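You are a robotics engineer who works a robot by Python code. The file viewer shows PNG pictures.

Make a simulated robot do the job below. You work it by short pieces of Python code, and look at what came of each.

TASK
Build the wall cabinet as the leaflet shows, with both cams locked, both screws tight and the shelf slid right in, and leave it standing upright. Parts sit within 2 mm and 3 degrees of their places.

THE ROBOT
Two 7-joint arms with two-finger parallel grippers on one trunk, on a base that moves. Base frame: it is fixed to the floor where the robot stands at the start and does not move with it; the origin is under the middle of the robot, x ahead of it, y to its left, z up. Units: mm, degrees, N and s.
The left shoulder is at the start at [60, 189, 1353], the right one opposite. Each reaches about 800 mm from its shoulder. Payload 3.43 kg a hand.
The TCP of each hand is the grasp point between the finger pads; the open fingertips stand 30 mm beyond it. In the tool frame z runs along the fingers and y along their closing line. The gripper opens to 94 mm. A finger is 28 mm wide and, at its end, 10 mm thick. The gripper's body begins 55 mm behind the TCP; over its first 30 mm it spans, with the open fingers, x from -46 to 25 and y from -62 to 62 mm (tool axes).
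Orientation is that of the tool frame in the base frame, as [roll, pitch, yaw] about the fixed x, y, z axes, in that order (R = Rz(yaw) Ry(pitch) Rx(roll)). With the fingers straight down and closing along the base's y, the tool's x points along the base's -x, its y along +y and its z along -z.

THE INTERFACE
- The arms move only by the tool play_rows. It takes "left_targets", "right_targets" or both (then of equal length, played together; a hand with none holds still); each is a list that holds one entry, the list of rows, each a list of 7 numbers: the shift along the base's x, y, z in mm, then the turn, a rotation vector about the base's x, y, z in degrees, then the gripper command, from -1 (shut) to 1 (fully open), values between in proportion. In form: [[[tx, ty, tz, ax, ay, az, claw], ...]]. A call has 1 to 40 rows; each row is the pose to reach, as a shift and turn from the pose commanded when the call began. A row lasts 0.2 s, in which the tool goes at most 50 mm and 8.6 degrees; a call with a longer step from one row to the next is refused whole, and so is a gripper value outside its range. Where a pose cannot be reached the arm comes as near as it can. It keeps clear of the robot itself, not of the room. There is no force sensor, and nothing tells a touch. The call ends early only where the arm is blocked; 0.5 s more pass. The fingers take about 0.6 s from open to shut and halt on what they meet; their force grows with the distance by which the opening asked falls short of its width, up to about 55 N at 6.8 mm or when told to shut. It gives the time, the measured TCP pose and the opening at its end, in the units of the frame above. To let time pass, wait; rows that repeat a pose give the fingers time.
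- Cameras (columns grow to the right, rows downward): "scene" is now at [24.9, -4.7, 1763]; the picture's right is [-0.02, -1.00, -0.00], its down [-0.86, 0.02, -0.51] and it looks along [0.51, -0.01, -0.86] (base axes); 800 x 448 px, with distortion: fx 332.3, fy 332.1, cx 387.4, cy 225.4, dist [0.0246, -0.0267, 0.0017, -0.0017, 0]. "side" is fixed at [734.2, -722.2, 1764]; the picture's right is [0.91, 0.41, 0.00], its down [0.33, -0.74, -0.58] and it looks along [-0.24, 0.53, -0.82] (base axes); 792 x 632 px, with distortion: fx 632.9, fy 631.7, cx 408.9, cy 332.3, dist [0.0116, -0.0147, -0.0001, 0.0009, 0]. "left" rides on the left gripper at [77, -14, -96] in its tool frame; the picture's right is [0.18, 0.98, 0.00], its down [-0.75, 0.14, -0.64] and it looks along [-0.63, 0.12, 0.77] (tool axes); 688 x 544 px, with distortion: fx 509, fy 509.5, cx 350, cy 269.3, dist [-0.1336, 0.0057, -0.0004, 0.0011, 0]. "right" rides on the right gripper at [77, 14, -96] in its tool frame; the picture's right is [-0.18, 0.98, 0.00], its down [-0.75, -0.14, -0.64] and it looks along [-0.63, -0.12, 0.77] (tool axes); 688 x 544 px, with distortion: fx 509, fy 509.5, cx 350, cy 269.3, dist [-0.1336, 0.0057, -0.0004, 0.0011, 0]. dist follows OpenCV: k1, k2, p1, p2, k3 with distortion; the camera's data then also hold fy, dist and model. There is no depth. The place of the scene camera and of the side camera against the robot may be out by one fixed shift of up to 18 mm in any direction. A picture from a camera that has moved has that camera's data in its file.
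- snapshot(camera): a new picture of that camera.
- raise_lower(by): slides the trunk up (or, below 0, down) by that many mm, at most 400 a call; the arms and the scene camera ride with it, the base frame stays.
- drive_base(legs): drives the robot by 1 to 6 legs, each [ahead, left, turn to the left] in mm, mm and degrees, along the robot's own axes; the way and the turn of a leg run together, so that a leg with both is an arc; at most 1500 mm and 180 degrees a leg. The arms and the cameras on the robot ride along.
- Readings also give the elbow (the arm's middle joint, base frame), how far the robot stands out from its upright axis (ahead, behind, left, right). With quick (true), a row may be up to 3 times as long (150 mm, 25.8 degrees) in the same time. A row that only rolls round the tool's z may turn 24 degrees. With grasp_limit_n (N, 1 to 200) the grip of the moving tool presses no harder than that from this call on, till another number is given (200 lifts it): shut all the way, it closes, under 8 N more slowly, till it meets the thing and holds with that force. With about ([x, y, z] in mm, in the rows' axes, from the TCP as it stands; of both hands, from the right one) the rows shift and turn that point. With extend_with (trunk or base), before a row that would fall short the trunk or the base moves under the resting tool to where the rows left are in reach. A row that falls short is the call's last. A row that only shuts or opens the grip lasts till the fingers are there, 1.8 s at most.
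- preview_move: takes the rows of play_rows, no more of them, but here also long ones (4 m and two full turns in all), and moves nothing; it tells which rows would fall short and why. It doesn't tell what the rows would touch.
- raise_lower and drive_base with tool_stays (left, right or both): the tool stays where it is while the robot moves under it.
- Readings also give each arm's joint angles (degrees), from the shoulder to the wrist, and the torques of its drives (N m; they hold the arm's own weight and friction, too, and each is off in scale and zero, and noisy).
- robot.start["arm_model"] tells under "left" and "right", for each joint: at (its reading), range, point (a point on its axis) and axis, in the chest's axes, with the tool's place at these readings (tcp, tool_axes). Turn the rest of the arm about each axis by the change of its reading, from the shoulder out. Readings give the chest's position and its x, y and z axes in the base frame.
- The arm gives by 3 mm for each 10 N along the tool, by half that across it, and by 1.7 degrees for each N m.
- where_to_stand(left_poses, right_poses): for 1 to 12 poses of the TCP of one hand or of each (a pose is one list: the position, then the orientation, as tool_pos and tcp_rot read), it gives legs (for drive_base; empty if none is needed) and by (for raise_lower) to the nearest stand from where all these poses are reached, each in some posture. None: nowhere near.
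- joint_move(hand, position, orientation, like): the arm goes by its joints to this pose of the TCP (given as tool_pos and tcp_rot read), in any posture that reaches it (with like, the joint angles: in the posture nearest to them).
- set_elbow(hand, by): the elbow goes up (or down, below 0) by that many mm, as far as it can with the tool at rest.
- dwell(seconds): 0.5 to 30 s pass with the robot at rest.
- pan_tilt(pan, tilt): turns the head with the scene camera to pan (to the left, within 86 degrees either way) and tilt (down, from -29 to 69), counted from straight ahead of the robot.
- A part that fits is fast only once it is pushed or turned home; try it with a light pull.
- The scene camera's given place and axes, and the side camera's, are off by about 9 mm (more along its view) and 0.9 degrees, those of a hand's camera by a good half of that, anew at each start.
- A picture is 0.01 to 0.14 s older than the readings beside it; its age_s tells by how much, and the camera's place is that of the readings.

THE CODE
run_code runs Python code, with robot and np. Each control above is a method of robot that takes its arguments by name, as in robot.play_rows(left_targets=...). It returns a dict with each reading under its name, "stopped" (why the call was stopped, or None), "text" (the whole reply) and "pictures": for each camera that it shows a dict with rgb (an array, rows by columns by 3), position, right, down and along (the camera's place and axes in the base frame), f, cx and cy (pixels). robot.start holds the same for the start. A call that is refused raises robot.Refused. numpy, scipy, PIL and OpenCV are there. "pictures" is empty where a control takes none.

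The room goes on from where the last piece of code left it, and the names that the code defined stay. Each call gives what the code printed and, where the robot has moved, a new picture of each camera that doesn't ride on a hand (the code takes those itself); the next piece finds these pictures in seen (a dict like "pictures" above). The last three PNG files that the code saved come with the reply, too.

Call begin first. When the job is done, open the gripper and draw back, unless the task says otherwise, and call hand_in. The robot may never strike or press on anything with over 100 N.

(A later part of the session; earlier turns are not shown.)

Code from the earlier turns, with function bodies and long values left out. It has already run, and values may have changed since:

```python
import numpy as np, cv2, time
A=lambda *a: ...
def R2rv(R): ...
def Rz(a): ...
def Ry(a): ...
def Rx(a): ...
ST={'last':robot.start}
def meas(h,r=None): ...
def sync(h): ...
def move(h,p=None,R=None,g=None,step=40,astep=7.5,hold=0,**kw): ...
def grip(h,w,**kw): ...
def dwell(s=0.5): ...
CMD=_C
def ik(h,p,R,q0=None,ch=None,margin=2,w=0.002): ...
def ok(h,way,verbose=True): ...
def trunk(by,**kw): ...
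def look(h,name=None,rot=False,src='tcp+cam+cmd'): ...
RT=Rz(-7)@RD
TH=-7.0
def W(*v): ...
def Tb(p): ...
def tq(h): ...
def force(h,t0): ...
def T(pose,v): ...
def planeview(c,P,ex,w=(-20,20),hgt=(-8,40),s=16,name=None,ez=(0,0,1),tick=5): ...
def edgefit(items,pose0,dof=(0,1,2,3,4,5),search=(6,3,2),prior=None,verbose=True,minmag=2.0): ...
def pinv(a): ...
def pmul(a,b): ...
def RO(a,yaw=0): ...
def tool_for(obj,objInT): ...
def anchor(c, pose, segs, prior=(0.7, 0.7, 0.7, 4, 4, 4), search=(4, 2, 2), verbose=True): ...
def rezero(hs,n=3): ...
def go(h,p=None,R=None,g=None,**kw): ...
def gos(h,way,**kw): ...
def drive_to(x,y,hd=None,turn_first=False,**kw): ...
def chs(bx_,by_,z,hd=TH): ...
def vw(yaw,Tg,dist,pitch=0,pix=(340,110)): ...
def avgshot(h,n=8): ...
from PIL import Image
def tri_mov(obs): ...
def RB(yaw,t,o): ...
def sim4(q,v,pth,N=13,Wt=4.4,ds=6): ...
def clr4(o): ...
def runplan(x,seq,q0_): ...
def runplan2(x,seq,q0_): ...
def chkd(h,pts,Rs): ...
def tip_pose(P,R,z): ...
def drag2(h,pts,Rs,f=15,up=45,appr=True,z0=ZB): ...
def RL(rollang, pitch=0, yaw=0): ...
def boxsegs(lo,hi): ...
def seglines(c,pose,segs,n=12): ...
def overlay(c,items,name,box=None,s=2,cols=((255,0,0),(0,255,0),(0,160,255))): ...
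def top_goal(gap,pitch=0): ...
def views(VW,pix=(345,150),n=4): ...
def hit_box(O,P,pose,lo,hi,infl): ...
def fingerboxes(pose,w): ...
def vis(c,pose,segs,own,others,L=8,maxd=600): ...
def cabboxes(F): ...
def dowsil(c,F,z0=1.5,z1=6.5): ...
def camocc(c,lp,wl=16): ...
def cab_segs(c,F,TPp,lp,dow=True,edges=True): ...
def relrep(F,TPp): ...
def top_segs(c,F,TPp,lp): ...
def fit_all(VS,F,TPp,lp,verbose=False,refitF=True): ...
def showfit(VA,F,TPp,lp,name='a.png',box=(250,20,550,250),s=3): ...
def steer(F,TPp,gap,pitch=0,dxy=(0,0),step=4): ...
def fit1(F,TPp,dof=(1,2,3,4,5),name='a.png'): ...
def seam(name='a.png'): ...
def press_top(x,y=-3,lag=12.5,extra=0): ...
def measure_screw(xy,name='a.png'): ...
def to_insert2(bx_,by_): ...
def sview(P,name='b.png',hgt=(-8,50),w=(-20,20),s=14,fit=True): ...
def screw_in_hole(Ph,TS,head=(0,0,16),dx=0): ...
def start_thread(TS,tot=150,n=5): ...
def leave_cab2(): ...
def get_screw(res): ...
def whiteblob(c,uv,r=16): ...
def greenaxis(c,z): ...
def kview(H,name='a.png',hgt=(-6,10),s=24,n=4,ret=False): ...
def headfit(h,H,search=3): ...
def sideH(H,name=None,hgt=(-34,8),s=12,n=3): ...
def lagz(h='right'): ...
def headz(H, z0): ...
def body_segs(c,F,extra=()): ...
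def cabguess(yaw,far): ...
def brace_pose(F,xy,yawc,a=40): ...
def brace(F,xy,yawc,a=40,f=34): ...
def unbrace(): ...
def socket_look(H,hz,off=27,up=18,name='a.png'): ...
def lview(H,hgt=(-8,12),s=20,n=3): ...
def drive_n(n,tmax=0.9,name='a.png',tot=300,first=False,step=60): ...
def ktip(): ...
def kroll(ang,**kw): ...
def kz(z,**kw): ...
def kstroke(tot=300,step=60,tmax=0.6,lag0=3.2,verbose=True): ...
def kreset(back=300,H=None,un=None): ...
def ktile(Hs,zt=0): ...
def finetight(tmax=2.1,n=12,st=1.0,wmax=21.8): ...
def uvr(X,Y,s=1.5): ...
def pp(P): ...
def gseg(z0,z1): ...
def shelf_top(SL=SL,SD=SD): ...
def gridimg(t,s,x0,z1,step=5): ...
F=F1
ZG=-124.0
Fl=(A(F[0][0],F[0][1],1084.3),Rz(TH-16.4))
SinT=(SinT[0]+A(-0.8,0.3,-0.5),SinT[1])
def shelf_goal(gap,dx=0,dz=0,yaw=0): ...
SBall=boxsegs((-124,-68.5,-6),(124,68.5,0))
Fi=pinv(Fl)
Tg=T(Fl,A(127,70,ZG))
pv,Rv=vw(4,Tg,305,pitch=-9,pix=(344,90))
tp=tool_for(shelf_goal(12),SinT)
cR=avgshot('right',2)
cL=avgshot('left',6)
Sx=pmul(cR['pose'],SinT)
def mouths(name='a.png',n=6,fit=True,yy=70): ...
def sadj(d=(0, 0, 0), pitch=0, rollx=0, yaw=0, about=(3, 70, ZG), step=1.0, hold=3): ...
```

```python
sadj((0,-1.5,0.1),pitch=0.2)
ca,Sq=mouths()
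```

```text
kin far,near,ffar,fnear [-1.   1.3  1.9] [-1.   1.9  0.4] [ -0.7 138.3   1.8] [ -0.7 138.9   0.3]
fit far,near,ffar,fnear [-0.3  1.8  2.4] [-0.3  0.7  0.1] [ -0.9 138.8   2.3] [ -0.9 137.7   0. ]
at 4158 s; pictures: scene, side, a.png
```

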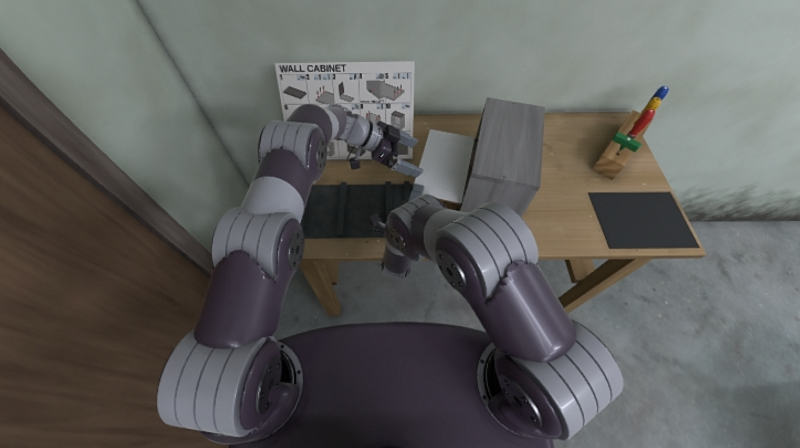

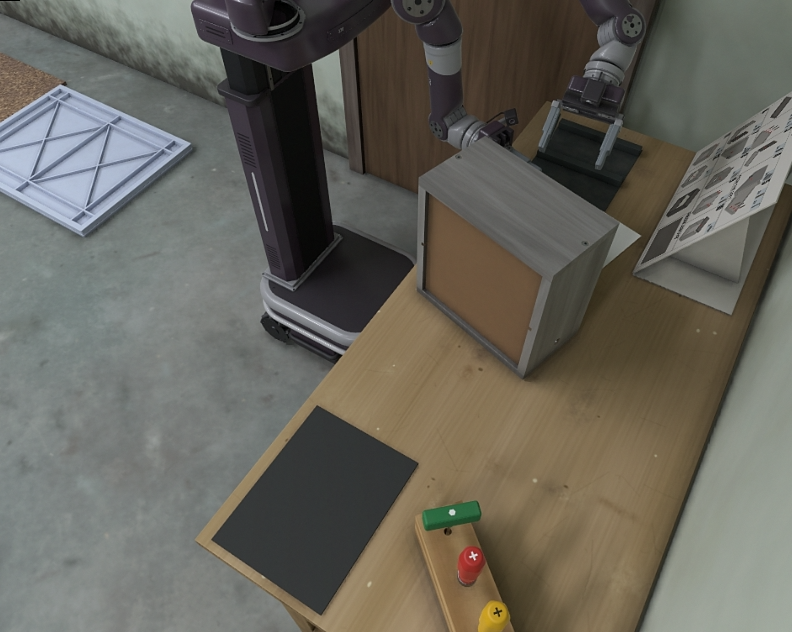

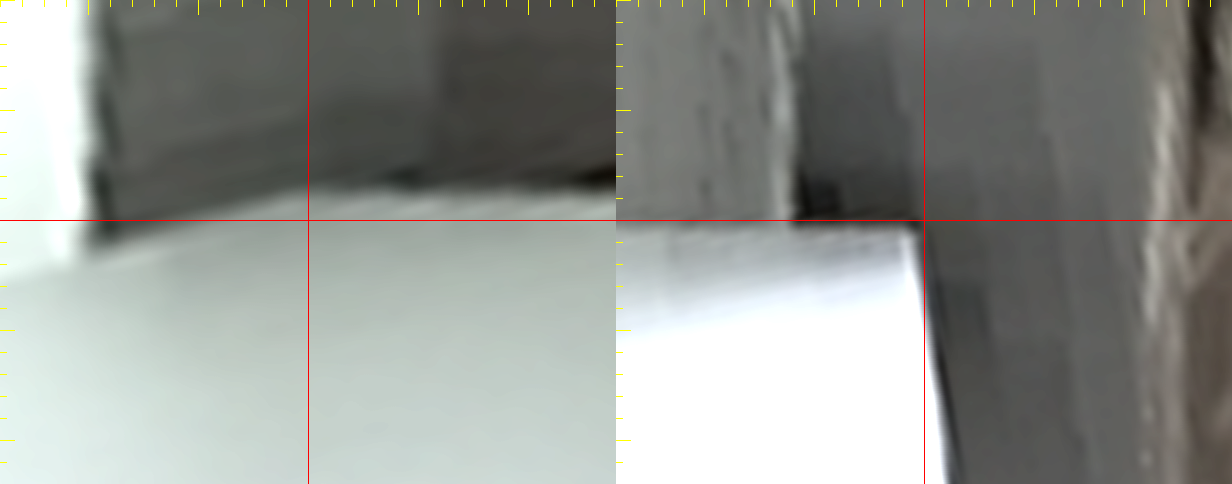

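```python
sadj((0.1,0,-0.3),pitch=-0.2,yaw=0.9)
ca,Sq=mouths()
```

```text
kin far,near,ffar,fnear [-0.8  3.8  0.3] [-0.8  1.5  0.2] [ -2.1 140.8   0.2] [ -2.1 138.5   0.1]
fit far,near,ffar,fnear [-0.6  3.7 -0.5] [-0.6  0.6 -0.9] [ -2.4 140.7  -0.4] [ -2.3 137.5  -0.7]
at 4159 s; pictures: scene, side, a.png
```

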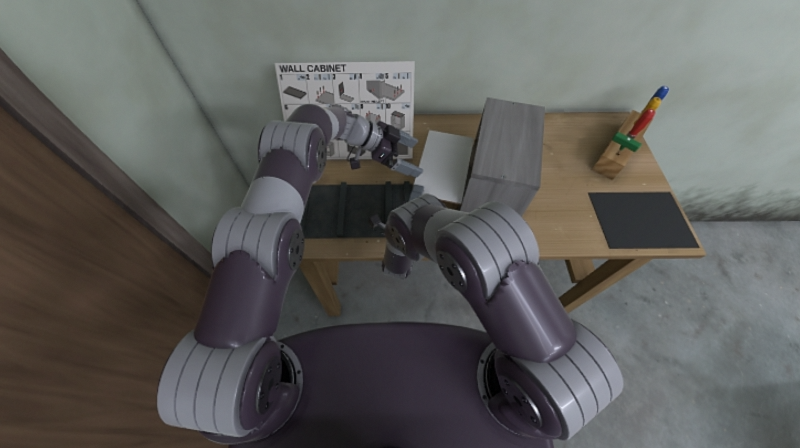

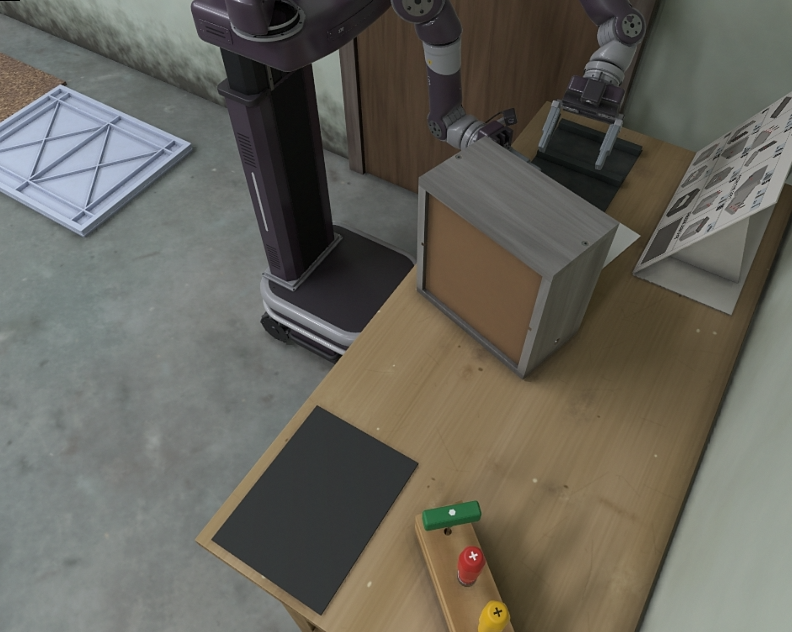

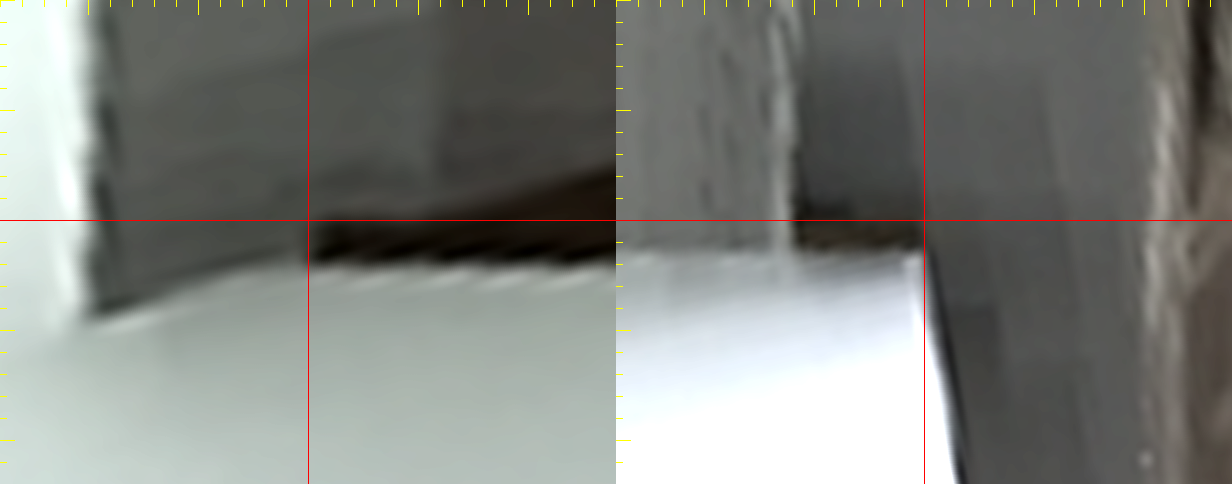

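```python
sadj((0.7,0,0.55),pitch=-0.05,hold=2)
ca,Sq=mouths('a.png',n=4)
e_=T(Fi,T(Sq,A(-124,-68.5,0)))-A(3,70,ZG+3)
if abs(e_[0])<0.55 and abs(e_[2]+0.1)<0.45:
    sadj((0,-3.2,0),step=1.0); ca,Sq=mouths('b.png')
```

```text
kin far,near,ffar,fnear [-0.8  3.7  0.4] [-0.7  1.6  0.4] [ -1.9 140.7   0.3] [ -1.9 138.6   0.3]
fit far,near,ffar,fnear [-0.   3.5  0.6] [-0.  -0.1  0. ] [ -2.  140.5   0.7] [ -2.  136.9   0.2]
kin far,near,ffar,fnear [-0.8  0.8  0.7] [-0.8 -1.3  0.7] [ -1.9 137.8   0.7] [ -1.9 135.7   0.7]
fit far,near,ffar,fnear [-0.   0.3  0.3] [-0.  -3.1 -0.1] [ -1.9 137.3   0.7] [ -1.8 133.9   0.2]
at 4161 s; pictures: scene, side, a.png, b.png
```

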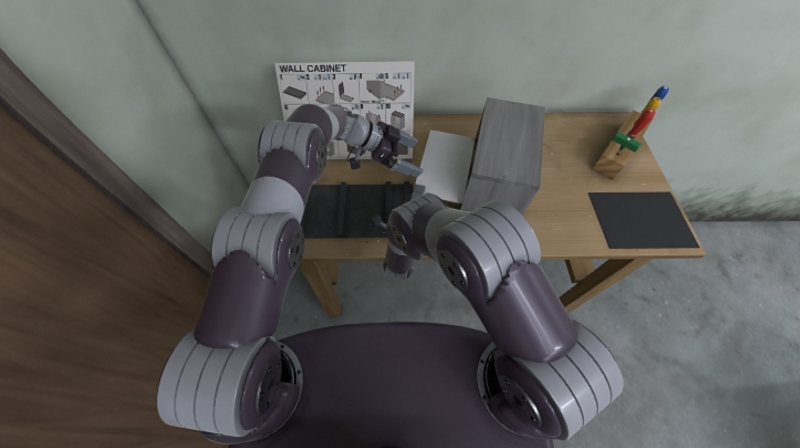

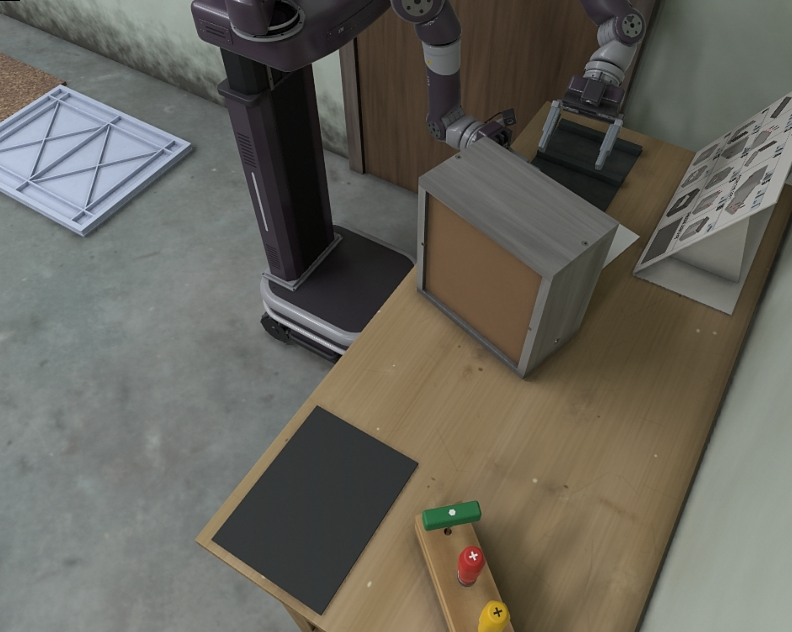

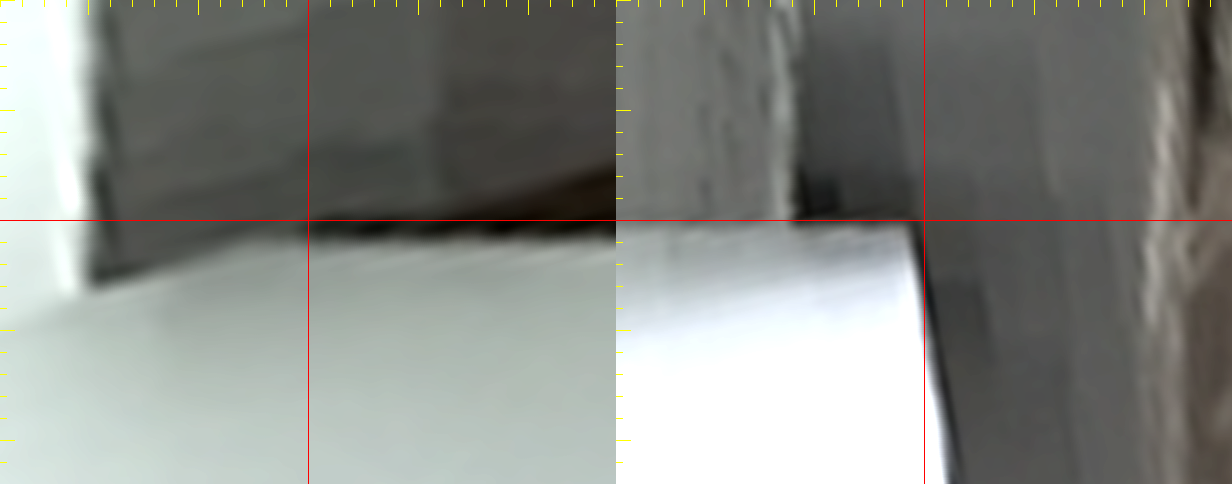

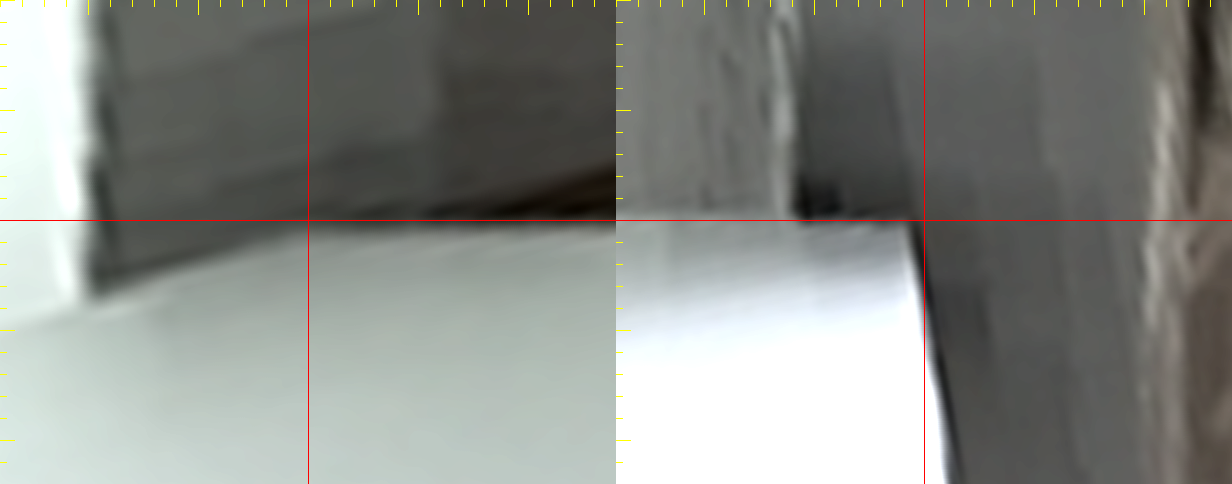

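```python
sadj((0,0,-0.35),pitch=-0.05,hold=2)
ca,Sq=mouths('a.png',n=4)
sadj((0,-3.0,0),step=1.0); ca,Sq=mouths('b.png'); print(Tb(ca['position']-avgshot('left',1)['position']).round(1))
```

```text
kin far,near,ffar,fnear [0.  0.4 0.2] [ 0.  -1.7  0.2] [ -1.1 137.4   0. ] [ -1.1 135.3   0.1]
fit far,near,ffar,fnear [-0.1  0.5 -0.3] [-0.1 -2.3 -0.5] [ -1.6 137.5  -0. ] [ -1.6 134.7  -0.3]
kin far,near,ffar,fnear [-0.4 -2.   0.3] [-0.4 -4.3  0.3] [ -1.7 135.    0.2] [ -1.7 132.7   0.2]
fit far,near,ffar,fnear [ 0.1 -2.3 -0.2] [ 0.1 -5.4 -0.5] [ -1.6 134.7   0.1] [ -1.6 131.6  -0.3]
[0.9 0.4 1.1]
at 4164 s; pictures: scene, side, a.png, b.png
```

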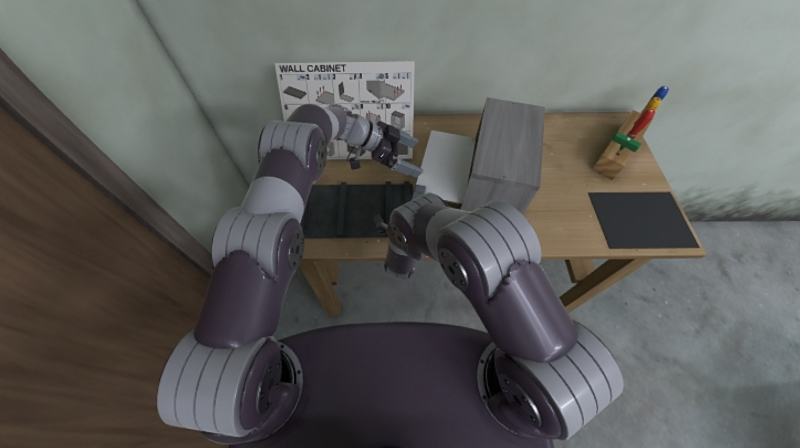

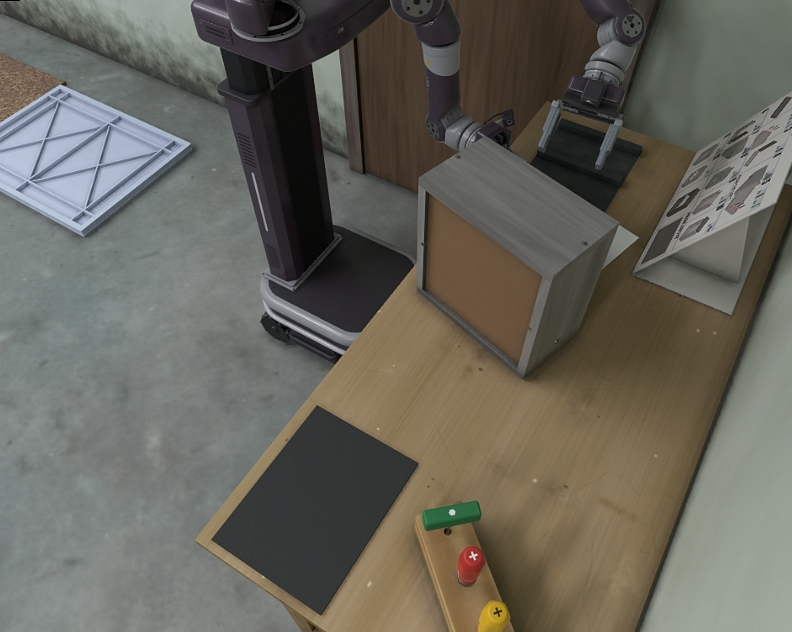

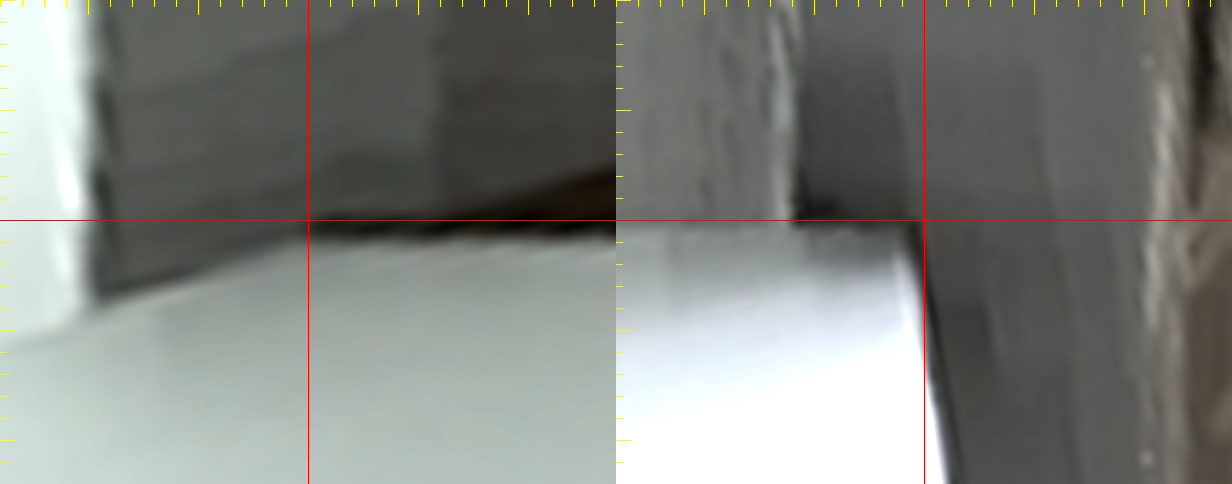

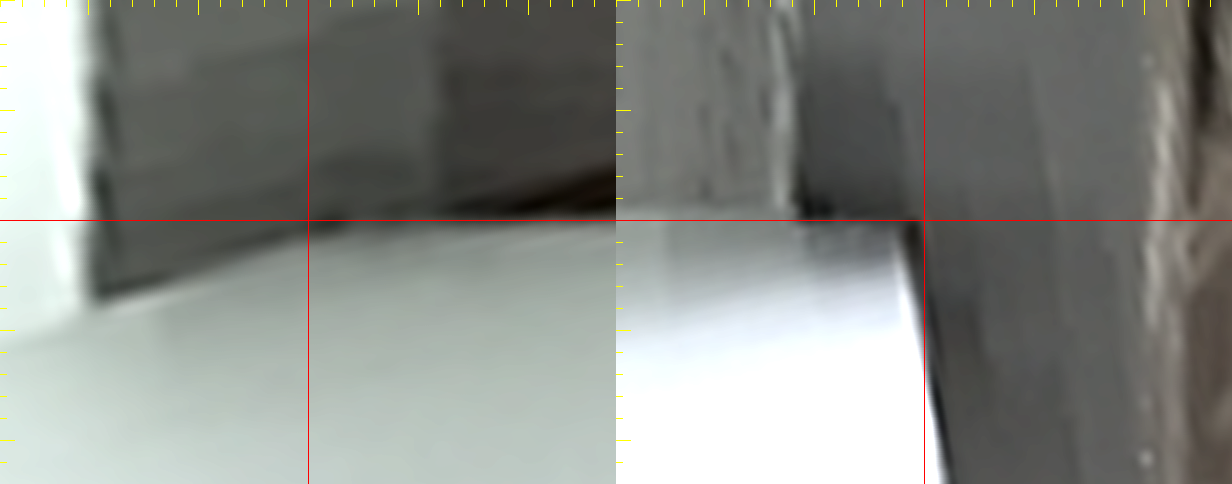

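```python
def cabfit(Fg,n=3):
    c=avgshot('left',n); c['hand']='left'; pr=look('right')['pose']; Sx=pmul(pr,SinT)
    segs=body_segs(c,Fg,extra=[(Sx,(-126,-70,-8),(126,70,2))]+fingerboxes(pr,6))
    return c,edgefit([(c,segs)],Fg,dof=(0,1,5),search=(5,3,2),verbose=False),Sx
c,Fb,Sx=cabfit(Fl); print(pp(Fb))
sadj((0,-3,0.1),yaw=-0.65,about=(3,70,ZG),step=1.0,hold=2)
def slide(n,st=10):
    global Fc
    for k_ in range(n):
        sadj((0,-st,0),step=2.5,hold=2); c,Fc,Sx=cabfit(Fb); d=T(pinv(Fb),T(Fc,A(127,70,0)))-A(127,70,0); dy=R2rv(Fc[1]@Fb[1].T)[2]
        print('in',(70-T(Fi,T(Sx,A(0,-68.5,0)))[1]).round(1),'cab',d.round(1),round(dy,2),'lag',(Fl[1].T@lagz()).round(1),'rot',(Fl[1].T@R2rv(meas('right')[1]@CMD['right'][1].T)).round(2))
        if np.linalg.norm(d)>1.8 or abs(dy)>0.6: print('cabinet moved'); break
    Image.fromarray(c['rgb'][:380][::-1,::-1]).resize((1376,760)).save('a.png')
slide(3,8)
```

```text
pos [ 464.6  112.5 1084.3] rv [  0.     0.   -17.17]
in 15.4 cab [ 0. -0.  0.] -0.07 lag [-0.7 -0.8  0.3] rot [0.2 0.  0.1]
in 23.7 cab [ 0.1 -0.   0. ] -0.04 lag [-0.6 -1.3  0.8] rot [ 0.3 -0.1  0.2]
in 31.6 cab [ 0.  -0.2  0. ] -0.0 lag [-0.8 -1.  -0.3] rot [0.1 0.1 0.1]
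at 4169 s; pictures: scene, side, a.png
```

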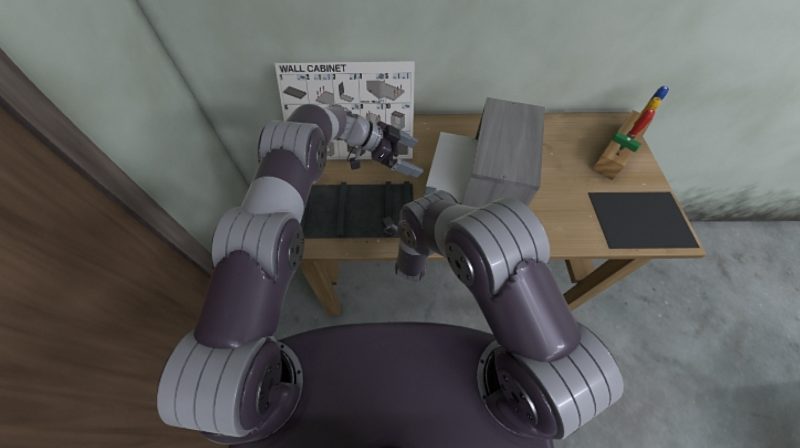

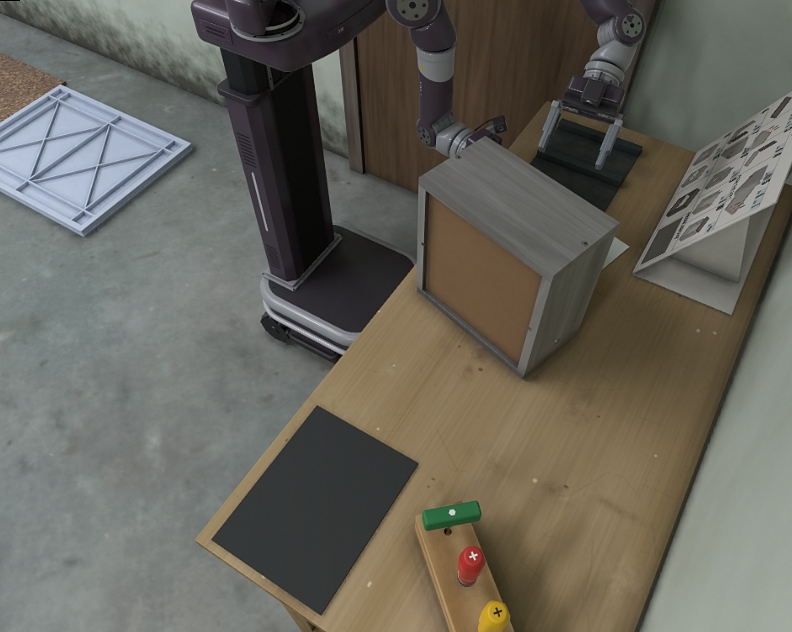

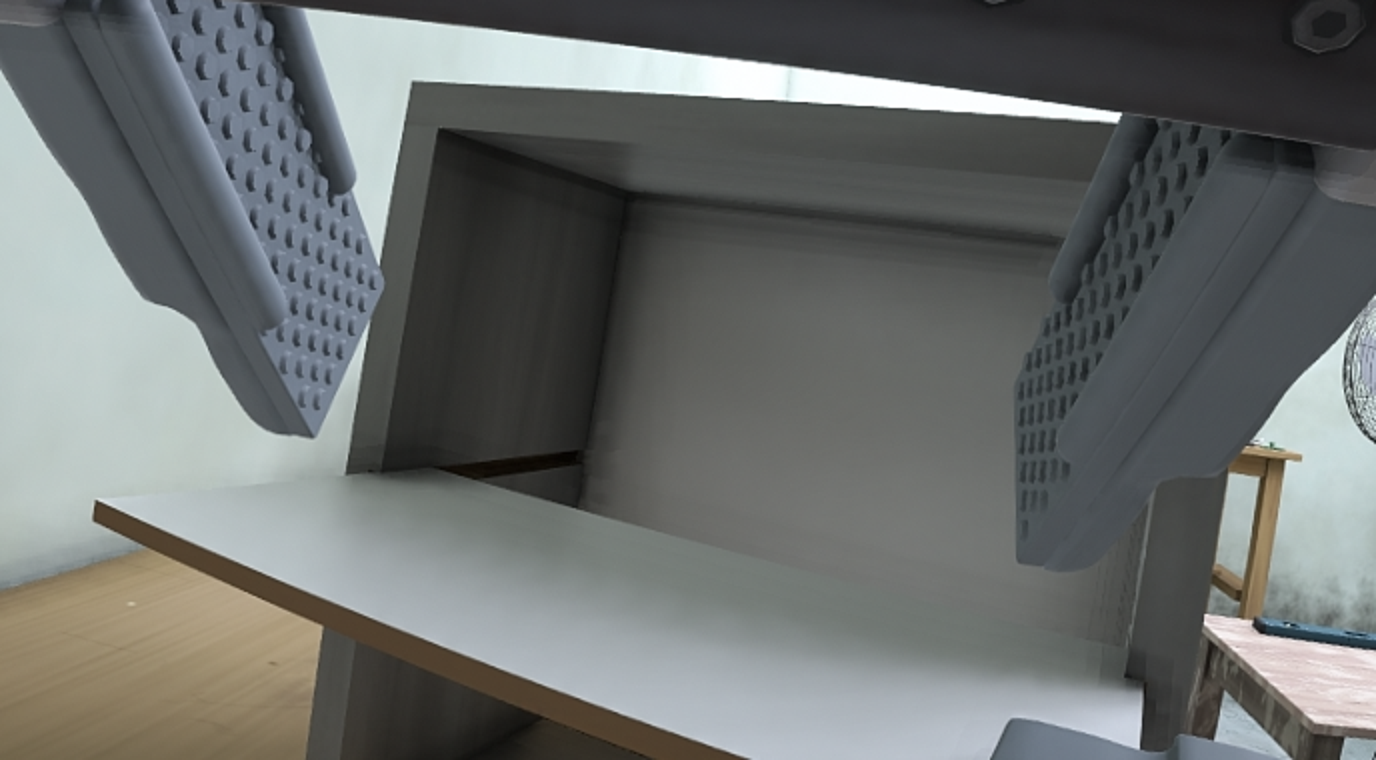

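```python
print(ok('right',[(CMD['right'][0]+Fl[1]@A(0,-65,0),CMD['right'][1])]))
slide(8,8)
c=avgshot('right',2); Image.fromarray(np.rot90(c['rgb'],1)).resize((816,1032)).save('b.png')
```

```text
True
in 40.3 cab [0.1 0.1 0. ] -0.13 lag [-0.4 -2.2  1.5] rot [0.2 0.1 0.1]
in 47.7 cab [ 0. -0.  0.] -0.09 lag [-1.6 -1.2  0.3] rot [0.2 0.1 0.1]
in 55.7 cab [0. 0. 0.] -0.12 lag [-1.  -1.1  0.9] rot [0.2 0.1 0.1]
in 63.4 cab [0.  0.2 0. ] -0.21 lag [ 0.6 -0.9  1. ] rot [0.4 0.  0.1]
in 71.2 cab [-0.1  0.3  0. ] -0.25 lag [-1.1 -0.4  0.6] rot [0.2 0.  0.1]
in 79.7 cab [-0.2  0.2  0. ] -0.18 lag [-1.2 -1.2  0.2] rot [0.2 0.  0.1]
in 88.5 cab [-0.2  0.2  0. ] -0.23 lag [-0.7 -2.5  1. ] rot [0.4 0.1 0.1]
in 95.6 cab [-0.3  0.7  0. ] -0.41 lag [-0.6 -0.9  1. ] rot [0.4 0.1 0.1]
at 4180 s; pictures: scene, side, a.png, b.png
```

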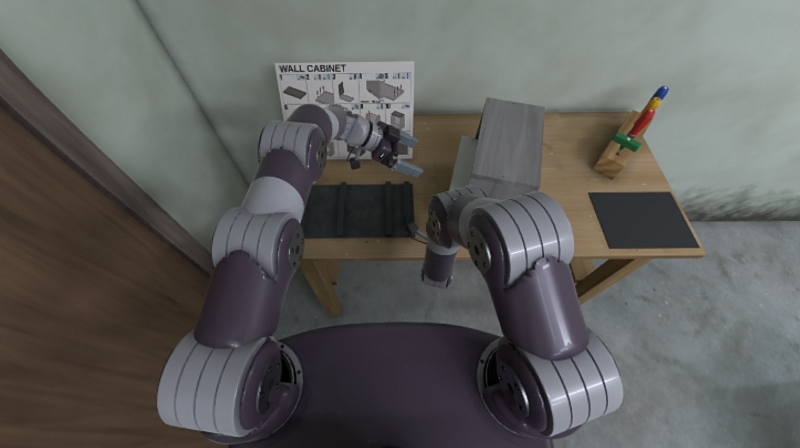

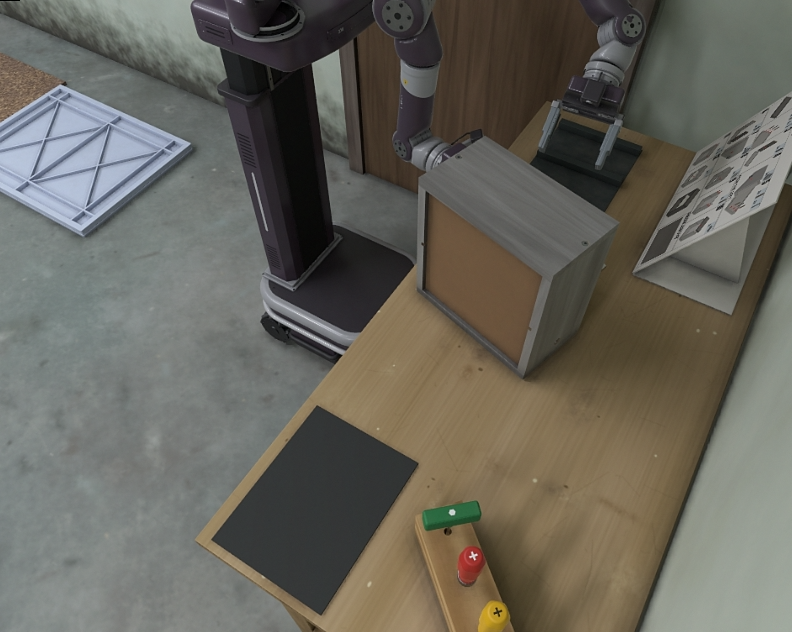

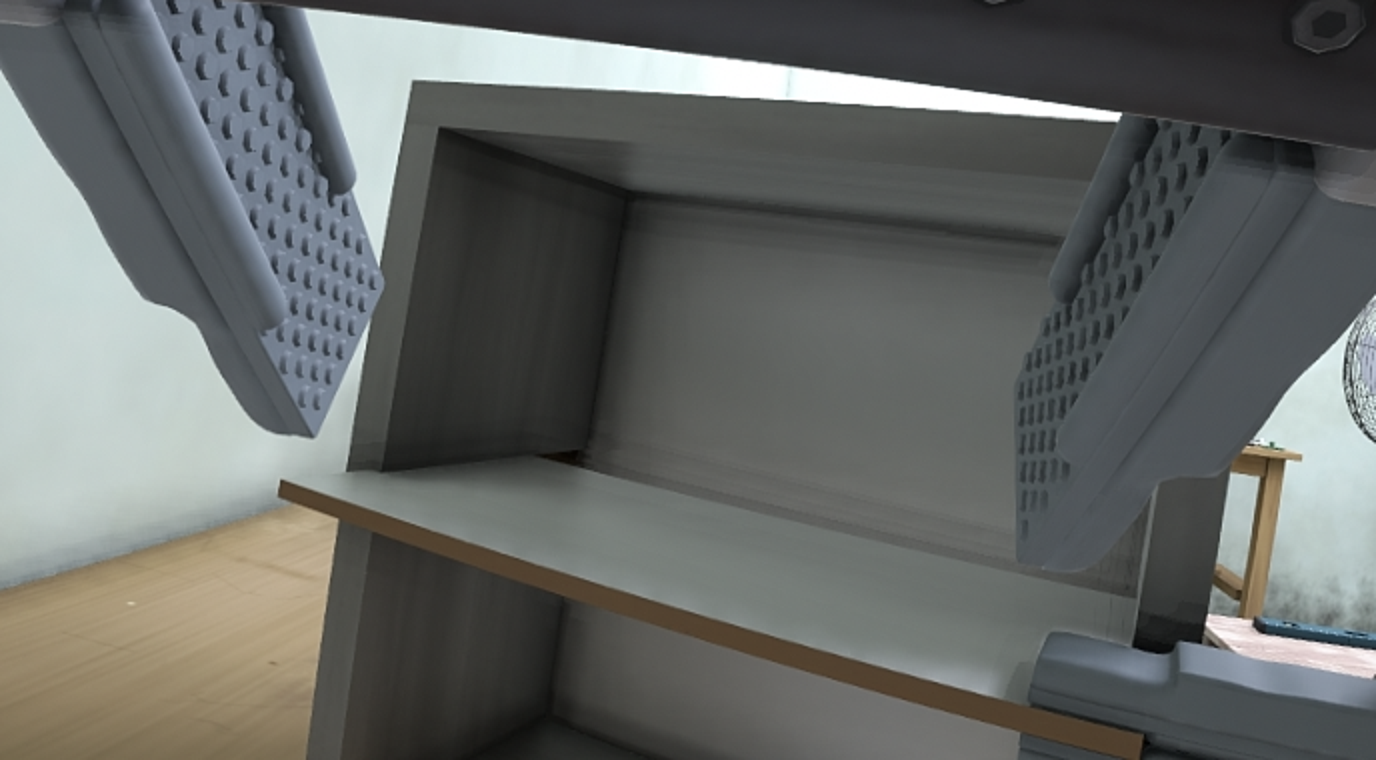

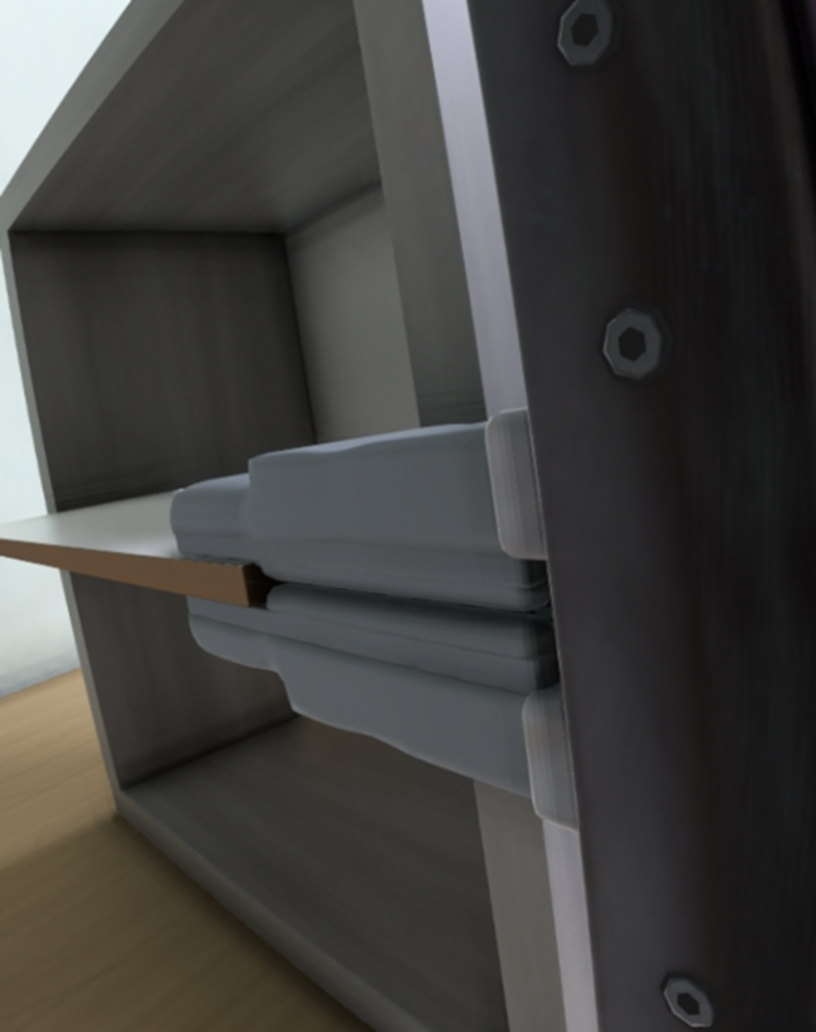

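```python
sadj((0,0,-0.8),hold=1)
grip('right',20,quiet=True); print(ST['last']['right_grip_width'])
go('right',CMD['right'][0]+Fl[1]@A(-32,0,0),step=6,quiet=True); go('right',CMD['right'][0]+Fl[1]@A(-45,-10,0),step=15,hold=2,quiet=True)
print(ST['last']['right_joint angles'])
for a_ in (55,65,75):
    for yw in (0,12,24):
        Rp=Rz(-16.4+yw)@RO(a_); out=[]
        for yy in (125,66):
            tipP=T(Fl,A(127,yy,ZG)); p_=tipP-Rp@A(0,0,30); r_=ik('left',p_,Rp,q0=ST['last']['left_joint angles']); out.append((np.round(r_[0]).astype(int).tolist(),round(r_[1],1)))
        print(a_,yw,out)
```

```text
20.3
[-26.5, 57.6, 72.7, 64.0, 43.9, -100.6, 100.1]
55 0 [([-17, 106, -12, 20, -121, -61, 70], 63.9), ([-23, 106, -12, 20, -119, -56, 73], 66.3)]
55 12 [([-18, 107, -12, 20, -118, -57, 76], 39.4), ([-23, 107, -12, 20, -117, -52, 78], 42.2)]
55 24 [([-18, 107, -12, 20, -116, -52, 82], 15.2), ([-24, 107, -12, 20, -115, -47, 85], 18.6)]
65 0 [([-16, 108, -12, 20, -111, -63, 65], 70.4), ([-21, 108, -12, 20, -109, -58, 67], 71.7)]
65 12 [([-16, 109, -12, 20, -107, -59, 68], 43.8), ([-22, 109, -12, 20, -105, -54, 70], 45.4)]
65 24 [([-17, 110, -12, 20, -103, -54, 71], 17.4), ([-23, 110, -12, 20, -101, -49, 72], 19.7)]
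75 0 [([-15, 111, -12, 20, -102, -65, 61], 78.8), ([-20, 111, -12, 20, -99, -61, 62], 79.3)]
75 12 [([-15, 112, -12, 20, -97, -61, 62], 51.0), ([-21, 112, -12, 20, -94, -57, 63], 51.9)]
75 24 [([-16, 114, -12, 20, -91, -57, 62], 23.8), ([-22, 114, -12, 20, -87, -52, 62], 25.3)]
at 4184 s; pictures: scene, side
```

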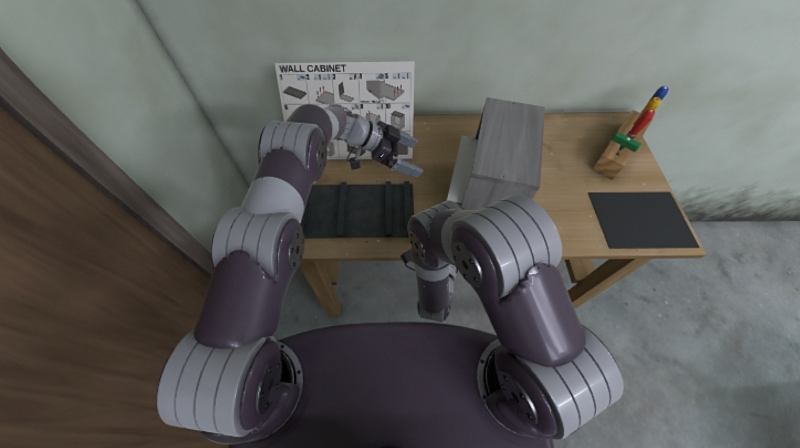

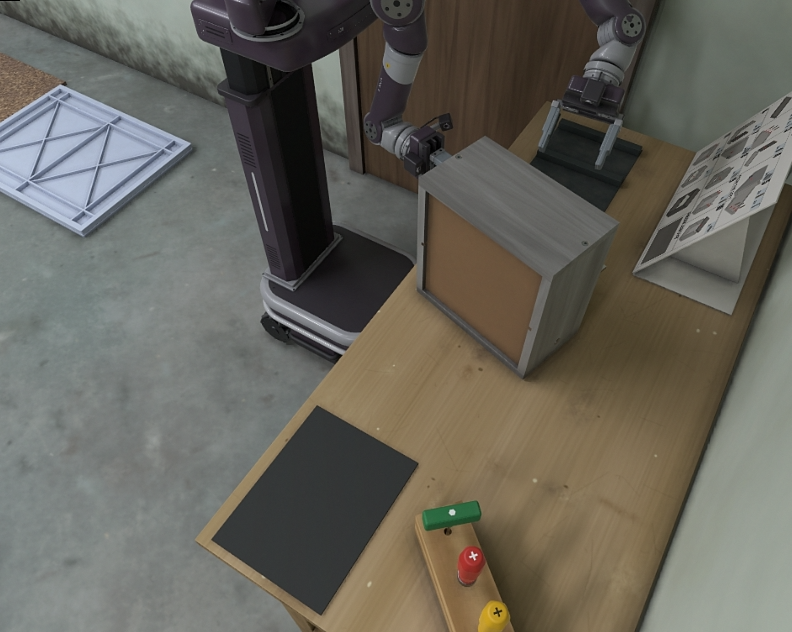

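```python
for b_,cz in [((110,290),1330),((150,290),1330),((150,290),1290)]:
    ch=chs(b_[0],b_[1],cz); print(b_,cz,'right',np.round(ik('right',T(Fl,A(127,-5,46)),Rz(TH-106.4+90)@RT,q0=[0,20,28,100,0,35,10],ch=ch)[0]))
    for a_ in (65,75):
      for yw in (0,12):
        Rp=Rz(-16.4+yw)@RO(a_); out=[]
        for yy in (140,66):
            tipP=T(Fl,A(127,yy,ZG)); p_=tipP-Rp@A(0,0,30); r_=ik('left',p_,Rp,q0=[-10,70,5,60,-100,-60,50],ch=ch); out.append((np.round(r_[0]).astype(int).tolist(),round(r_[1],1)))
        print('  ',a_,yw,out)
way=[(W(405,184,1000),RL(0,15)),(W(405,184,1080),RL(0,50)),(W(405,184,1150),RL(0,90))]
print(ok('right',way))
```

```text
(110, 290) 1330 right [ 5. 29. 25. 90.  0. 36. 19.]
   65 0 [([-7, 103, -2, 35, -114, -78, 45], 0.0), ([-16, 100, 0, 39, -108, -72, 44], 0.0)]
   65 12 [([-7, 88, 10, 53, -100, -67, 32], 0.0), ([-16, 86, 12, 54, -92, -62, 31], 0.0)]
   75 0 [([-6, 121, -12, 20, -108, -87, 51], 6.5), ([-14, 121, -12, 20, -103, -82, 52], 2.1)]
   75 12 [([-5, 98, 6, 44, -97, -77, 32], 0.0), ([-14, 96, 9, 47, -89, -72, 30], 0.0)]
(150, 290) 1330 right [ 5. 22. 29. 98.  0. 31. 18.]
   65 0 [([-8, 89, 9, 52, -110, -72, 31], 0.0), ([-17, 88, 10, 53, -102, -68, 31], 0.0)]
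   65 12 [([-8, 80, 17, 63, -96, -65, 22], 0.0), ([-18, 79, 19, 63, -86, -62, 21], 0.0)]
   75 0 [([-6, 101, 4, 42, -107, -83, 33], 0.0), ([-15, 98, 6, 44, -99, -78, 32], 0.0)]
   75 12 [([-6, 89, 15, 56, -94, -75, 21], 0.0), ([-16, 87, 17, 57, -84, -72, 20], 0.0)]
(150, 290) 1290 right [ 5. 18. 26. 99.  0. 37. 18.]
   65 0 [([-8, 80, 11, 59, -110, -72, 31], 0.0), ([-17, 79, 12, 61, -102, -68, 31], 0.0)]
   65 12 [([-8, 72, 19, 70, -96, -65, 22], 0.0), ([-18, 71, 20, 70, -86, -62, 21], 0.0)]
   75 0 [([-6, 89, 8, 52, -106, -82, 31], 0.0), ([-15, 88, 10, 53, -98, -77, 30], 0.0)]
   75 12 [([-6, 80, 17, 64, -94, -75, 20], 0.0), ([-16, 78, 19, 65, -84, -72, 19], 0.0)]
True
at 4184 s; pictures: scene, side
```

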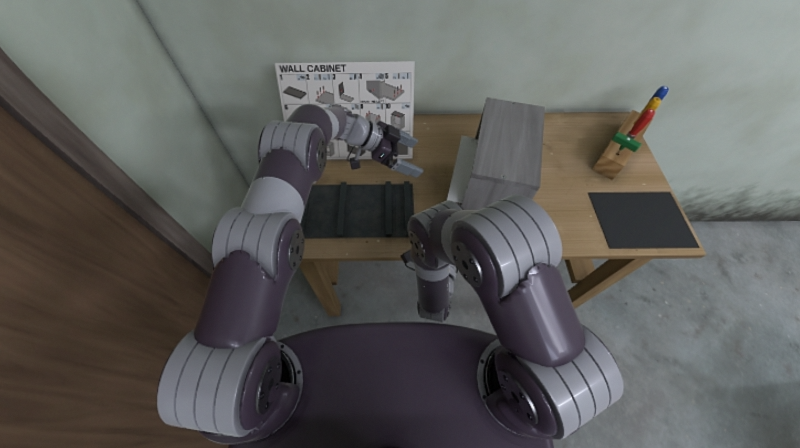

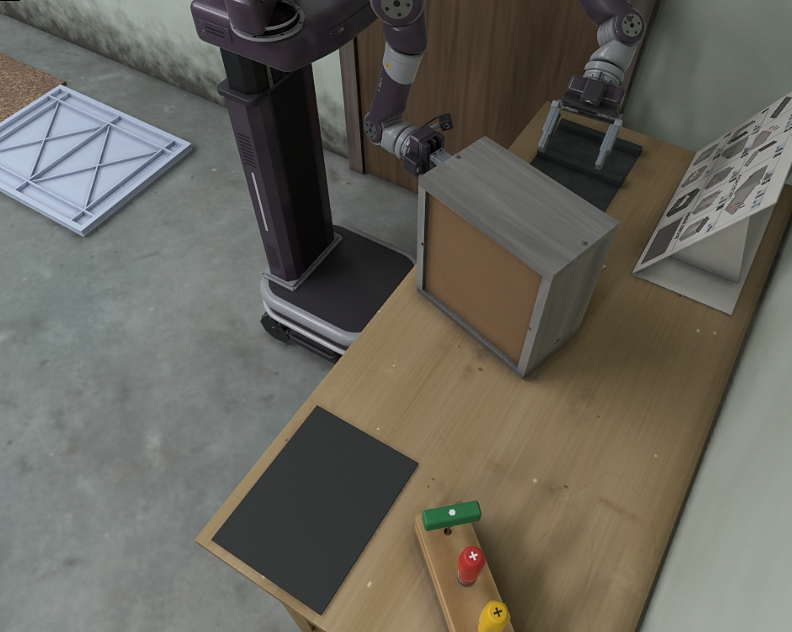

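```python
gos('right',way,step=25,quiet=True); print(ST['last']['right_joint angles'])
go('left',CMD['left'][0]+W(-150,110,20),quiet=True); print(ST['last']['left_joint angles'])
trunk(45); dwell(0.5); sync('left'); sync('right')
drive_to(150,290); print(ST['last']['chest position'])
rezero(['left','right'],n=2)
```

```text
[-0.2, 15.7, 20.2, 103.9, -0.3, 40.2, 90.6]
[4.5, 46.6, 17.5, 96.8, -103.8, -56.4, 22.9]
chest [23.9, 371.4, 1322.4] None []
base [185.0, 270.2, -7.2] chest [189.6, 265.6, 1322.9] None []
base(table) (array([150.59, 290.72]), -7.2) L [ 618.74  341.95 1106.9 ] R [ 580.8    98.72 1194.8 ]
[189.3, 265.9, 1322.9]
left rezero [ 1.1   0.35 -0.85] [0.1  0.05 0.15] [0. 0. 0.]
right rezero [ 0.1   1.25 -0.4 ] [0.2  0.05 0.2 ] [0. 0. 0.]
at 4196 s; pictures: scene, side
```

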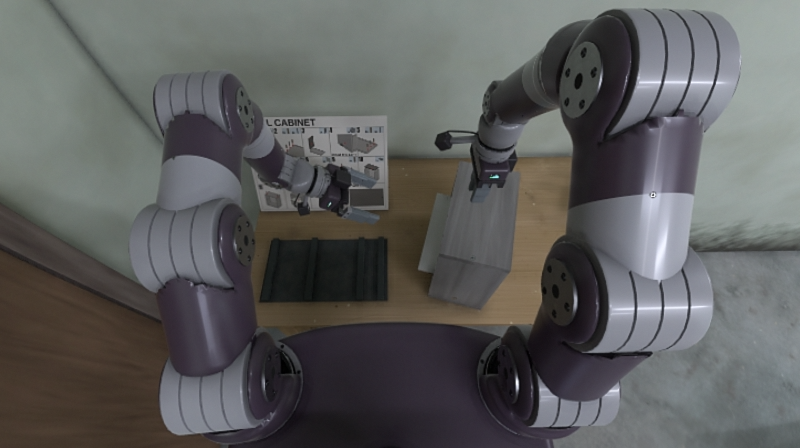

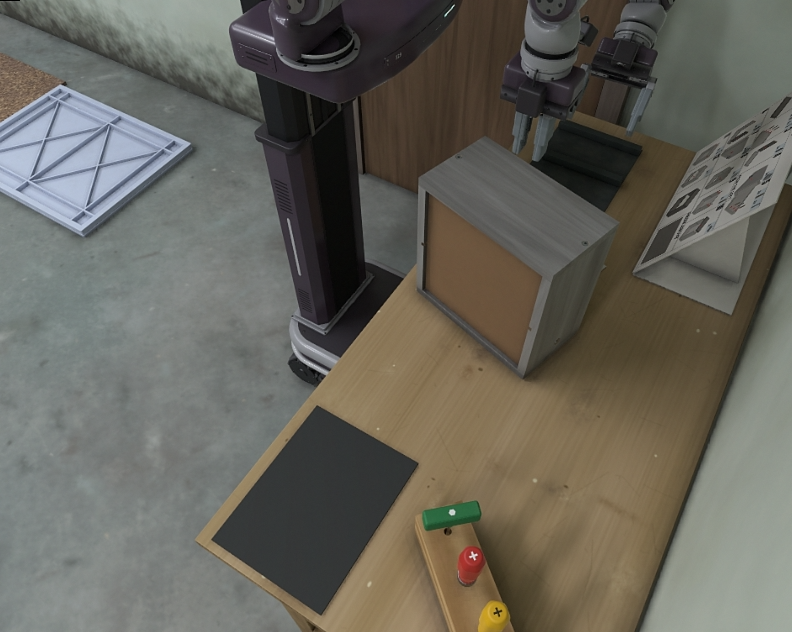

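```python
c=avgshot('left',4); c['hand']='left'
def shbox(Fx,yf): return [(Fx,(2,-68,ZG-4),(252,yf+1,ZG+4))]
Fn=edgefit([(c,body_segs(c,Fl,extra=shbox(Fl,112)))],Fl,search=(5,3,2),prior=(0.5,0.5,2,6,6,2)); print(pp(Fn))
Image.fromarray(np.asarray(overlay(c,[(Fn,body_segs(c,Fn,extra=shbox(Fl,112)))],None,box=(0,0,688,380),s=2))[::-1,::-1]).save('a.png')
Rb_=RL(0,90,-16.4); Pb_=T(Fl,A(127,-2,16+30))
go('right',Pb_+A(0,0,30),Rb_,g=1,step=20,quiet=True); go('right',Pb_+A(0,0,5),Rb_,step=8,hold=3,quiet=True); t0=tq('right'); out=[]
for dz in np.arange(3,-13,-1.5):
    move('right',Pb_+A(0,0,dz),Rb_,hold=1,quiet=True); Fv=force('right',t0); e=meas('right')[0]-CMD['right'][0]; out.append((float(dz),round(float(e[2]),1),round(float(Fv[2]))))
    if Fv[2]>27 or np.linalg.norm(e)>9: break
print(out)
Rp=Rz(-16.4)@RO(75)
def pushpose(yy): return T(Fl,A(127,yy,ZG))-Rp@A(0,0,30)
gos('left',[(pushpose(165)+A(0,0,30),Rp),(pushpose(125),Rp)],step=20,astep=5,hold=3,quiet=True); print(ST['last']['left_joint angles'],Tb(A(ST['last']['left_elbow'])),(Fl[1].T@lagz('left')).round(1))
c=avgshot('left',3); Image.fromarray(c['rgb'][:380][::-1,::-1]).resize((1376,760)).save('b.png')
```

```text
fit dx [-1.3  -0.43 -0.86  0.57  0.02 -0.16]
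   [(0, 65, 0.0, 0.0), (2, 74, -0.0, 0.0), (3, 58, 0.0, 0.0), (4, 32, -0.0, 0.0), (5, 2, -1.1, 1.1), (6, 54, 0.0, 0.5), (7, 26, 0.0, 0.0), (9, 46, 0.0, 0.3), (10, 63, 0.0, 0.0)]
pos [ 464.1  109.5 1083.4] rv [  0.57  -0.06 -16.56]
[(3.0, 1.0, 0), (1.5, 1.3, 1), (0.0, 0.1, 1), (-1.5, 1.1, 0), (-3.0, 2.2, 5), (-4.5, 3.7, 6), (-6.0, 5.1, 10), (-7.5, 6.6, 14), (-9.0, 8.1, 20), (-10.5, 9.6, 21)]
[-7.9, 98.5, 3.9, 45.3, -105.3, -81.8, 32.3] [ 515.87  433.9  1231.6 ] [-0.1 -0.1  0.4]
at 4208 s; pictures: scene, side, a.png, b.png
```

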